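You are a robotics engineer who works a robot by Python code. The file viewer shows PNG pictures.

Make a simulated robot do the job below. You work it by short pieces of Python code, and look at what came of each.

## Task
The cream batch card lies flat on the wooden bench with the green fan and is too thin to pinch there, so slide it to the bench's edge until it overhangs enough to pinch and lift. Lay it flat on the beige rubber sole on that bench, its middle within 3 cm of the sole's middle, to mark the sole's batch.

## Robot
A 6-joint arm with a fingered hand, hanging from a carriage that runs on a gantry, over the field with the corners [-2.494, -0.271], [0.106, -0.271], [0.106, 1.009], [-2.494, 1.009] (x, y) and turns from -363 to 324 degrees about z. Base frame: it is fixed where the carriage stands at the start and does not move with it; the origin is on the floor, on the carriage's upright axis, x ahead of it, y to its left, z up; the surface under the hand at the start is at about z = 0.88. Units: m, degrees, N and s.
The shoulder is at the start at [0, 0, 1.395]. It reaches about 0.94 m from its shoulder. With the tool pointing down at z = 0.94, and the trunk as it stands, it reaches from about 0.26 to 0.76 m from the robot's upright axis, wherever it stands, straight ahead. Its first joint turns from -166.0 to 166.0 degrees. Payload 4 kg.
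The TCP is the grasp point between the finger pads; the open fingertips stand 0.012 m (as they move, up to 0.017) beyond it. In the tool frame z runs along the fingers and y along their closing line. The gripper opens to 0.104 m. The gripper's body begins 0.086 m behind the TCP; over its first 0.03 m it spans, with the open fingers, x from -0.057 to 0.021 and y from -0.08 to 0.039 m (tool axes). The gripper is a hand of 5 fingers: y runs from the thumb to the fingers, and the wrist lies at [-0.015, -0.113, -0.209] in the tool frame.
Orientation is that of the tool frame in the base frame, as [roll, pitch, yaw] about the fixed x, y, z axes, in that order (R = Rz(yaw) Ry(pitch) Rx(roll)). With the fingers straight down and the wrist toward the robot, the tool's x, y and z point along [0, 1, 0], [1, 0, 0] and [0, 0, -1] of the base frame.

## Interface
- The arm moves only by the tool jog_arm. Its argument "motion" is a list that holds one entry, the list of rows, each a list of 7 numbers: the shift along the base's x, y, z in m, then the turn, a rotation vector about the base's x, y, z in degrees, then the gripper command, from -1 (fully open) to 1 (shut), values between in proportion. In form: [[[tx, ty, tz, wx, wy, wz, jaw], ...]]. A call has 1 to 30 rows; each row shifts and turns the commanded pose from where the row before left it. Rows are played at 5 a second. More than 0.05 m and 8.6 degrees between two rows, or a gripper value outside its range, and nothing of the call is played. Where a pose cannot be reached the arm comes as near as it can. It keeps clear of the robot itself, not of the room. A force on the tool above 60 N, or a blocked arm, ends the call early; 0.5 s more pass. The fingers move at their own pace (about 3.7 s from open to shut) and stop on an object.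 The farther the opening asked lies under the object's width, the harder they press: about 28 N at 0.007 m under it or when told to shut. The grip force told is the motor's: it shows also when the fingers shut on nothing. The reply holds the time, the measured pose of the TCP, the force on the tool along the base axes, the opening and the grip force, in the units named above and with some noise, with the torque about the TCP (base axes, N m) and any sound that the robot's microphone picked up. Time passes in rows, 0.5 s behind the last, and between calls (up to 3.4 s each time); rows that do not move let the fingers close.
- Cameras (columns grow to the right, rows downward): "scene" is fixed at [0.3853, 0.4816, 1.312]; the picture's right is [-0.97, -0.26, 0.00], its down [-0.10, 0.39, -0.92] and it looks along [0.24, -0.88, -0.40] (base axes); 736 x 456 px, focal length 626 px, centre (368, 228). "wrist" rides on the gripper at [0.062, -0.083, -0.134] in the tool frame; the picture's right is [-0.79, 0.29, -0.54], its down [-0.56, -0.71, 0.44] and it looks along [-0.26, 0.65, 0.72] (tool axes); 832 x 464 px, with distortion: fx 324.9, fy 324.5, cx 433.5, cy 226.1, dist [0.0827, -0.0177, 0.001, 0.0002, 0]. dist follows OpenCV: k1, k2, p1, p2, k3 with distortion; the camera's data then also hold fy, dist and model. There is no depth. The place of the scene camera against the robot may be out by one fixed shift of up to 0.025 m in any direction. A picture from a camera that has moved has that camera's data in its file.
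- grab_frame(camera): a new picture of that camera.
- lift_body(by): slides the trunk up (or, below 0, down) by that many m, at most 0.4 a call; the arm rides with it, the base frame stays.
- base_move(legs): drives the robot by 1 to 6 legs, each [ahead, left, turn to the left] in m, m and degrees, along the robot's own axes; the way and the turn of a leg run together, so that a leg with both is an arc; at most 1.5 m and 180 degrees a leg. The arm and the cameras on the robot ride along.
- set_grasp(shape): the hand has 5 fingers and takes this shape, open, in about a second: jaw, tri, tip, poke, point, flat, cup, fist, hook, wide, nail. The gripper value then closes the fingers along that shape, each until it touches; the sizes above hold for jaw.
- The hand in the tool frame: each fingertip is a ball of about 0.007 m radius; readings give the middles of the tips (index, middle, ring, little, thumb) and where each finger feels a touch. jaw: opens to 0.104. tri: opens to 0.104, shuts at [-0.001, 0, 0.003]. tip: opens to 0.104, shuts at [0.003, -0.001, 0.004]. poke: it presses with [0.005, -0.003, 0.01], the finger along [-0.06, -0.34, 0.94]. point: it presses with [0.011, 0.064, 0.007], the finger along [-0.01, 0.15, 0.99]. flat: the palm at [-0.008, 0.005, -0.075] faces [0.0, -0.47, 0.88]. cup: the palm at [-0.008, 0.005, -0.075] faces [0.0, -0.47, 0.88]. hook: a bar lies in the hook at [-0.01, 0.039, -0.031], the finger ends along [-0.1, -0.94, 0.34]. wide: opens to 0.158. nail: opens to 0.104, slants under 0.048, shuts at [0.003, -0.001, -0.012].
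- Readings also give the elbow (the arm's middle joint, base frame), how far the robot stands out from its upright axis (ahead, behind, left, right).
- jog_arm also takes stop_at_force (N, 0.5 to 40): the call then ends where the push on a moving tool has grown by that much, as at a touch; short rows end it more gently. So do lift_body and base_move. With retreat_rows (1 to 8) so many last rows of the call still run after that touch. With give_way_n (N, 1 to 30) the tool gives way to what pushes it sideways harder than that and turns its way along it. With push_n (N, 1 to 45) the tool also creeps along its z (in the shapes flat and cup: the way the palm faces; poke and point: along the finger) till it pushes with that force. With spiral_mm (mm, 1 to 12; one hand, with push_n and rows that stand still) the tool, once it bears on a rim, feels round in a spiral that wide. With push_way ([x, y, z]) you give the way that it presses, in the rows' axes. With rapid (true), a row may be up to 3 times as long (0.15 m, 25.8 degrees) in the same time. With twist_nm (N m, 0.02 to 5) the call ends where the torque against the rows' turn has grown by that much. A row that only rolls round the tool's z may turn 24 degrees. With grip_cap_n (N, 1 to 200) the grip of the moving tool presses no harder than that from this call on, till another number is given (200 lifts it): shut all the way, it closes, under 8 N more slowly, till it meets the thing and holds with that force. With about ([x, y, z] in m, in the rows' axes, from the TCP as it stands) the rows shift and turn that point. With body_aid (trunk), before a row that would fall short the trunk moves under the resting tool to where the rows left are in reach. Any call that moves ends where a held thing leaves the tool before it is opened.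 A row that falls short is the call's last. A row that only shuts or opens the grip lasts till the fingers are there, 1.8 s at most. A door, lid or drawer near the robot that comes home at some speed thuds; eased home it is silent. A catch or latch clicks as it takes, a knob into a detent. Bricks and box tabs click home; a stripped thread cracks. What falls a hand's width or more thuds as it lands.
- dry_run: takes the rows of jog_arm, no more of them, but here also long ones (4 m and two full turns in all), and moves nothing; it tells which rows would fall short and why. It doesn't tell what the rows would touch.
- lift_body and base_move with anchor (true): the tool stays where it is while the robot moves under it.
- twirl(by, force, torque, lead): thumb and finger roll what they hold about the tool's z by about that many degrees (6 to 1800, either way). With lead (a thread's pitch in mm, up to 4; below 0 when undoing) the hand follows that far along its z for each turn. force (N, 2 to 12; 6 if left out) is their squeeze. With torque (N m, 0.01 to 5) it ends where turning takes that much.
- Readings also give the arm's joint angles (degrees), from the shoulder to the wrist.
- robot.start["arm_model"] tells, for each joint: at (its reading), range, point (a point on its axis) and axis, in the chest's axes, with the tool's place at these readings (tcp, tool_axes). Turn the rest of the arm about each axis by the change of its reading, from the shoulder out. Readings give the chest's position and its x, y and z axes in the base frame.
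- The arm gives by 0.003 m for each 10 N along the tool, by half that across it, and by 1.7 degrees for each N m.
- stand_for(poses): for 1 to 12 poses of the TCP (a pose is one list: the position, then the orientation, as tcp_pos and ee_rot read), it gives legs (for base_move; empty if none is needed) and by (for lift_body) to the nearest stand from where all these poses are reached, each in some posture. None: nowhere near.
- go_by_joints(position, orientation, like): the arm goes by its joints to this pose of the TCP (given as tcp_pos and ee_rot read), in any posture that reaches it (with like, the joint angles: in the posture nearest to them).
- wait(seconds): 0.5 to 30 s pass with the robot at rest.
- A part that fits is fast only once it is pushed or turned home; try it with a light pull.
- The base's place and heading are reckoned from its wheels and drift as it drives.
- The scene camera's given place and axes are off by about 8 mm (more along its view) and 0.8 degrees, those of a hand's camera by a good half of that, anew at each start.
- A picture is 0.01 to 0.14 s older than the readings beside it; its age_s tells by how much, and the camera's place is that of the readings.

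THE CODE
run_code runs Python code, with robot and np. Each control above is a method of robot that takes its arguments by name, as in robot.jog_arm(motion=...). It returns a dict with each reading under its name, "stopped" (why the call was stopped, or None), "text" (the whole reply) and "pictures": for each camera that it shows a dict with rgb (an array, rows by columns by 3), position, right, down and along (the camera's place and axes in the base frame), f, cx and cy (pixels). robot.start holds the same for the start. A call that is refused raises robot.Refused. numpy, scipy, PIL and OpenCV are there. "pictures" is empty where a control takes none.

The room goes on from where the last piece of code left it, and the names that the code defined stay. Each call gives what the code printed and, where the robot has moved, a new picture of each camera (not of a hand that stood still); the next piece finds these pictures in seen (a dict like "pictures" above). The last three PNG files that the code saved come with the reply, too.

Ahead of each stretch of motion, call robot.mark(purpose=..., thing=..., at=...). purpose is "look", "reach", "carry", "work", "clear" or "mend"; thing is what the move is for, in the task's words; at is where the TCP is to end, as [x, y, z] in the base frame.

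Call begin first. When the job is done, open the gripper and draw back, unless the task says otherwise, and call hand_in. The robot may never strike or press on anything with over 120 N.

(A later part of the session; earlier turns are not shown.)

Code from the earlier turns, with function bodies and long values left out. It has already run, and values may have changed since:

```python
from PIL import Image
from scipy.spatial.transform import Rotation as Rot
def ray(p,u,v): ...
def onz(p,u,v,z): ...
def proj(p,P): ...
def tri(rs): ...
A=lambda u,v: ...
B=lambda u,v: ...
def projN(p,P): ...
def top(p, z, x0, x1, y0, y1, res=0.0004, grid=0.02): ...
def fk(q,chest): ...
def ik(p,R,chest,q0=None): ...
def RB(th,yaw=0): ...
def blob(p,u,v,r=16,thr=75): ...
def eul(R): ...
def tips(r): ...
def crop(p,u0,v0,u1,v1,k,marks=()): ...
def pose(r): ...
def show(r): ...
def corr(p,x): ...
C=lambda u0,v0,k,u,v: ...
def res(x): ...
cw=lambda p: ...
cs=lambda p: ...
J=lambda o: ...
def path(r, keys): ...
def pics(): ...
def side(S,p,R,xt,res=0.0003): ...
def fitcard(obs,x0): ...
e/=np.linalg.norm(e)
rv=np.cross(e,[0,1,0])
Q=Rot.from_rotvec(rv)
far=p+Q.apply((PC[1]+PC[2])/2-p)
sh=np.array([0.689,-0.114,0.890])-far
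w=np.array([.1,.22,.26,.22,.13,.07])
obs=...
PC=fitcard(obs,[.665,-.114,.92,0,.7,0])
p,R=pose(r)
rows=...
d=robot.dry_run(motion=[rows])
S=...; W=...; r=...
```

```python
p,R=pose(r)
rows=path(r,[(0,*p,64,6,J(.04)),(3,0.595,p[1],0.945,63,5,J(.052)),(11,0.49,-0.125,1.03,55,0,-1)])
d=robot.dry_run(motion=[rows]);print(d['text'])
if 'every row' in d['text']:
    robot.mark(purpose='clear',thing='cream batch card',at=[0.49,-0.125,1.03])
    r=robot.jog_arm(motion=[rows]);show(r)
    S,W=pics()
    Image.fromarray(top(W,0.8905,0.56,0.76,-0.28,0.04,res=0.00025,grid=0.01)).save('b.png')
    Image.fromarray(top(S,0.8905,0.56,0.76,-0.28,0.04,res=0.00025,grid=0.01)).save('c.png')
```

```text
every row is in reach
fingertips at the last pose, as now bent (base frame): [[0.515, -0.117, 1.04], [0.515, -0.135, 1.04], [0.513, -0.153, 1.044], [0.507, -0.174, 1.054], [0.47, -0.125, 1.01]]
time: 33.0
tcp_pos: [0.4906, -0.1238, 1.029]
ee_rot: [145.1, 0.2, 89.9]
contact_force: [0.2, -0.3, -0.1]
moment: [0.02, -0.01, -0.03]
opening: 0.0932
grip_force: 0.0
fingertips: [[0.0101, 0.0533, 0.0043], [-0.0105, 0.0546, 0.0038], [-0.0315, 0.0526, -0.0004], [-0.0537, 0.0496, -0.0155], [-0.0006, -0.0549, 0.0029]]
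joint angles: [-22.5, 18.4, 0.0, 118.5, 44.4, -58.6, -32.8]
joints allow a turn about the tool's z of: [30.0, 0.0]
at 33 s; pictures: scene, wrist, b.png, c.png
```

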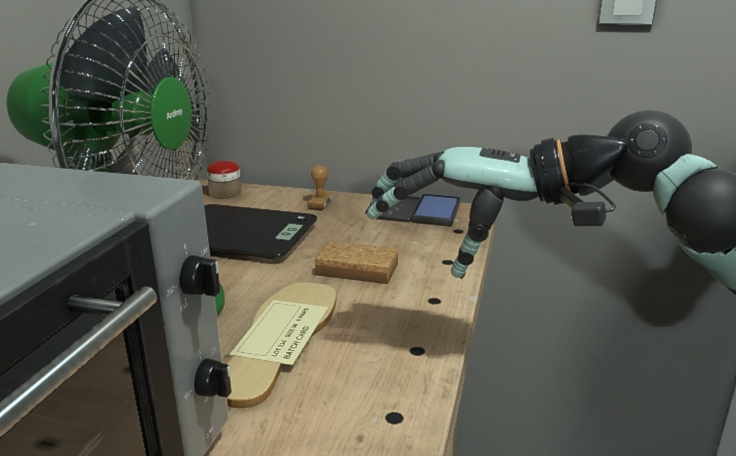

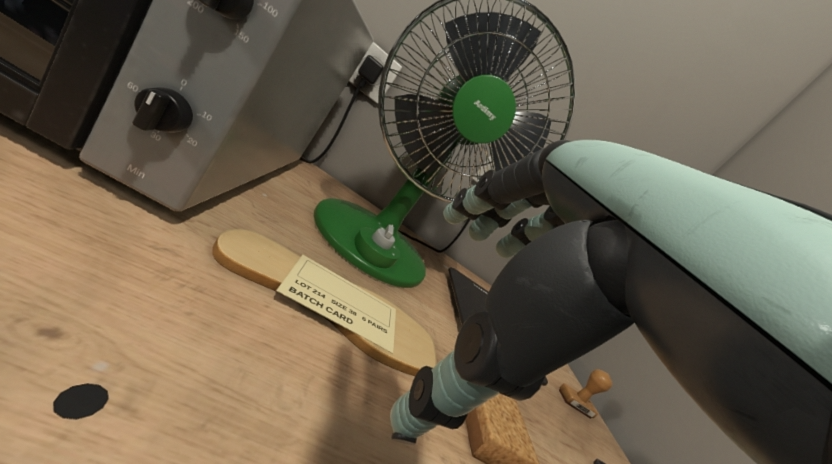

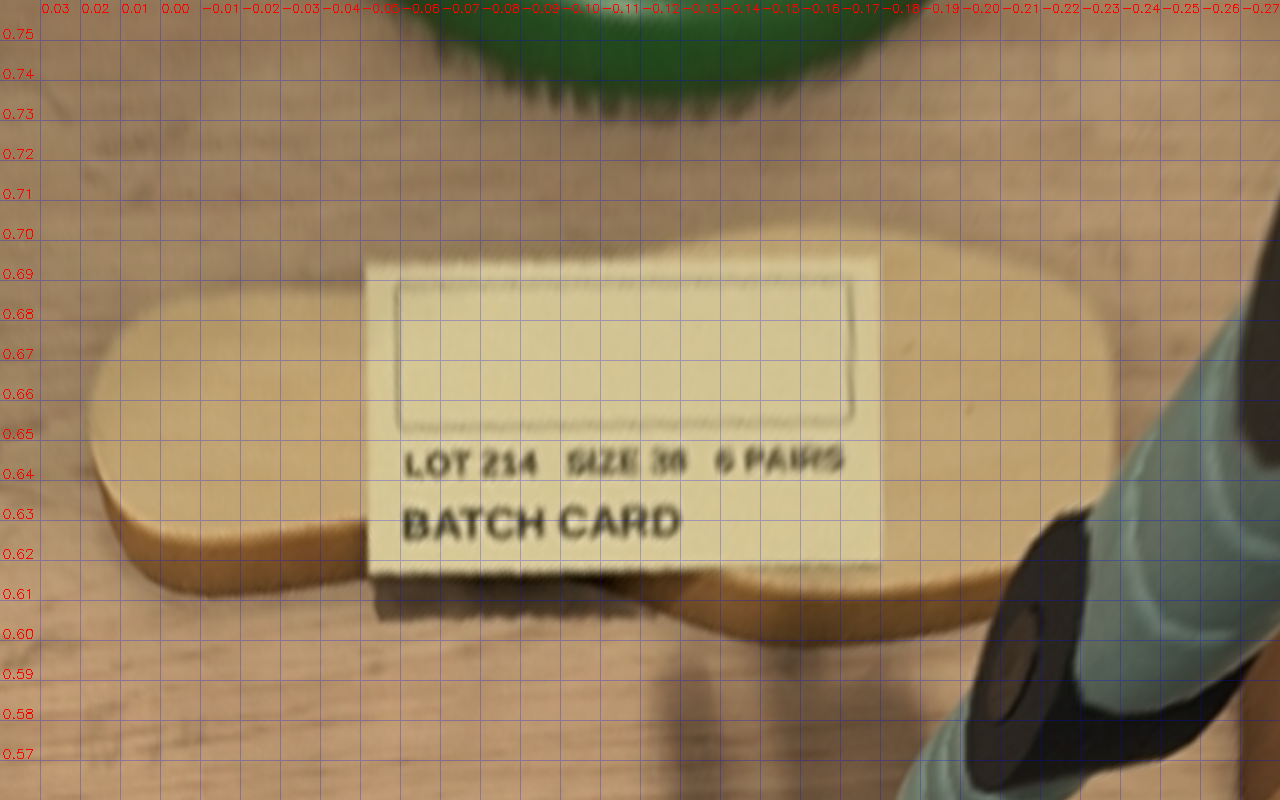

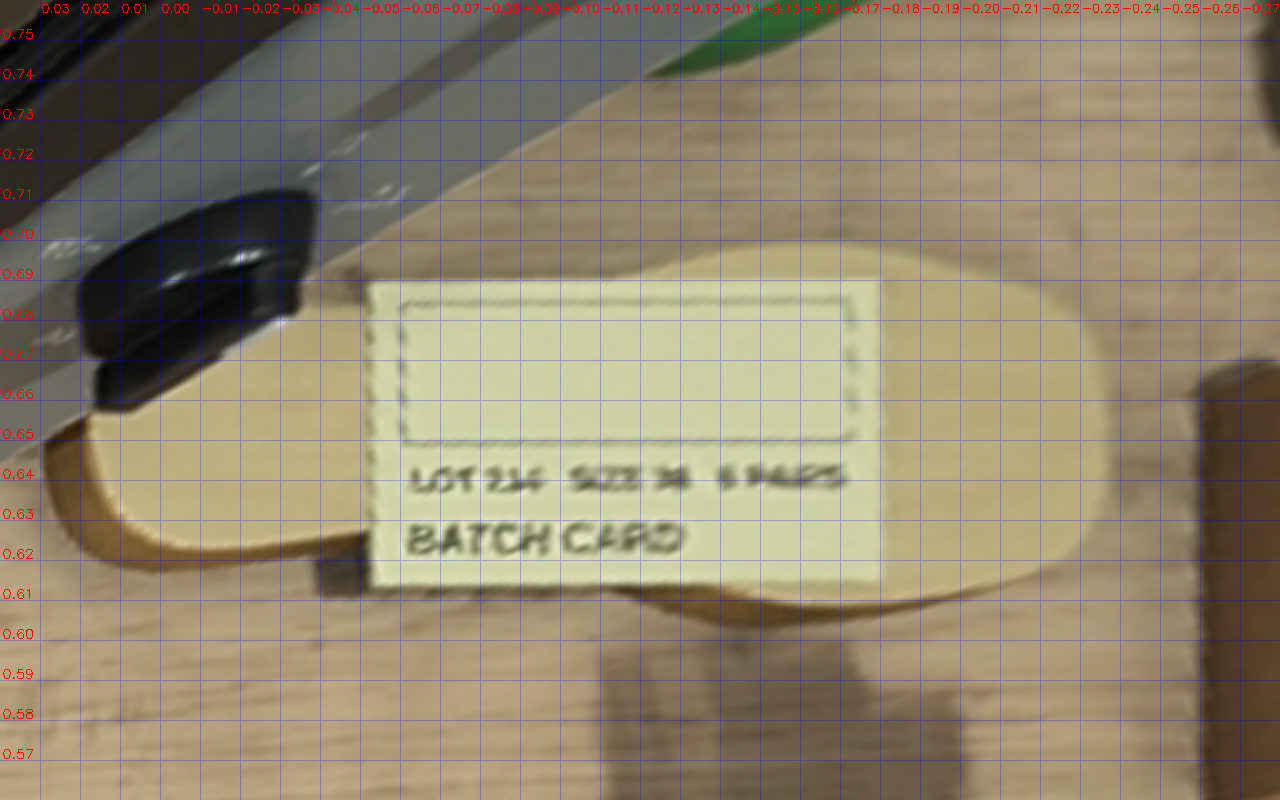

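Request:
hand_in()

```text
Handed in.
```

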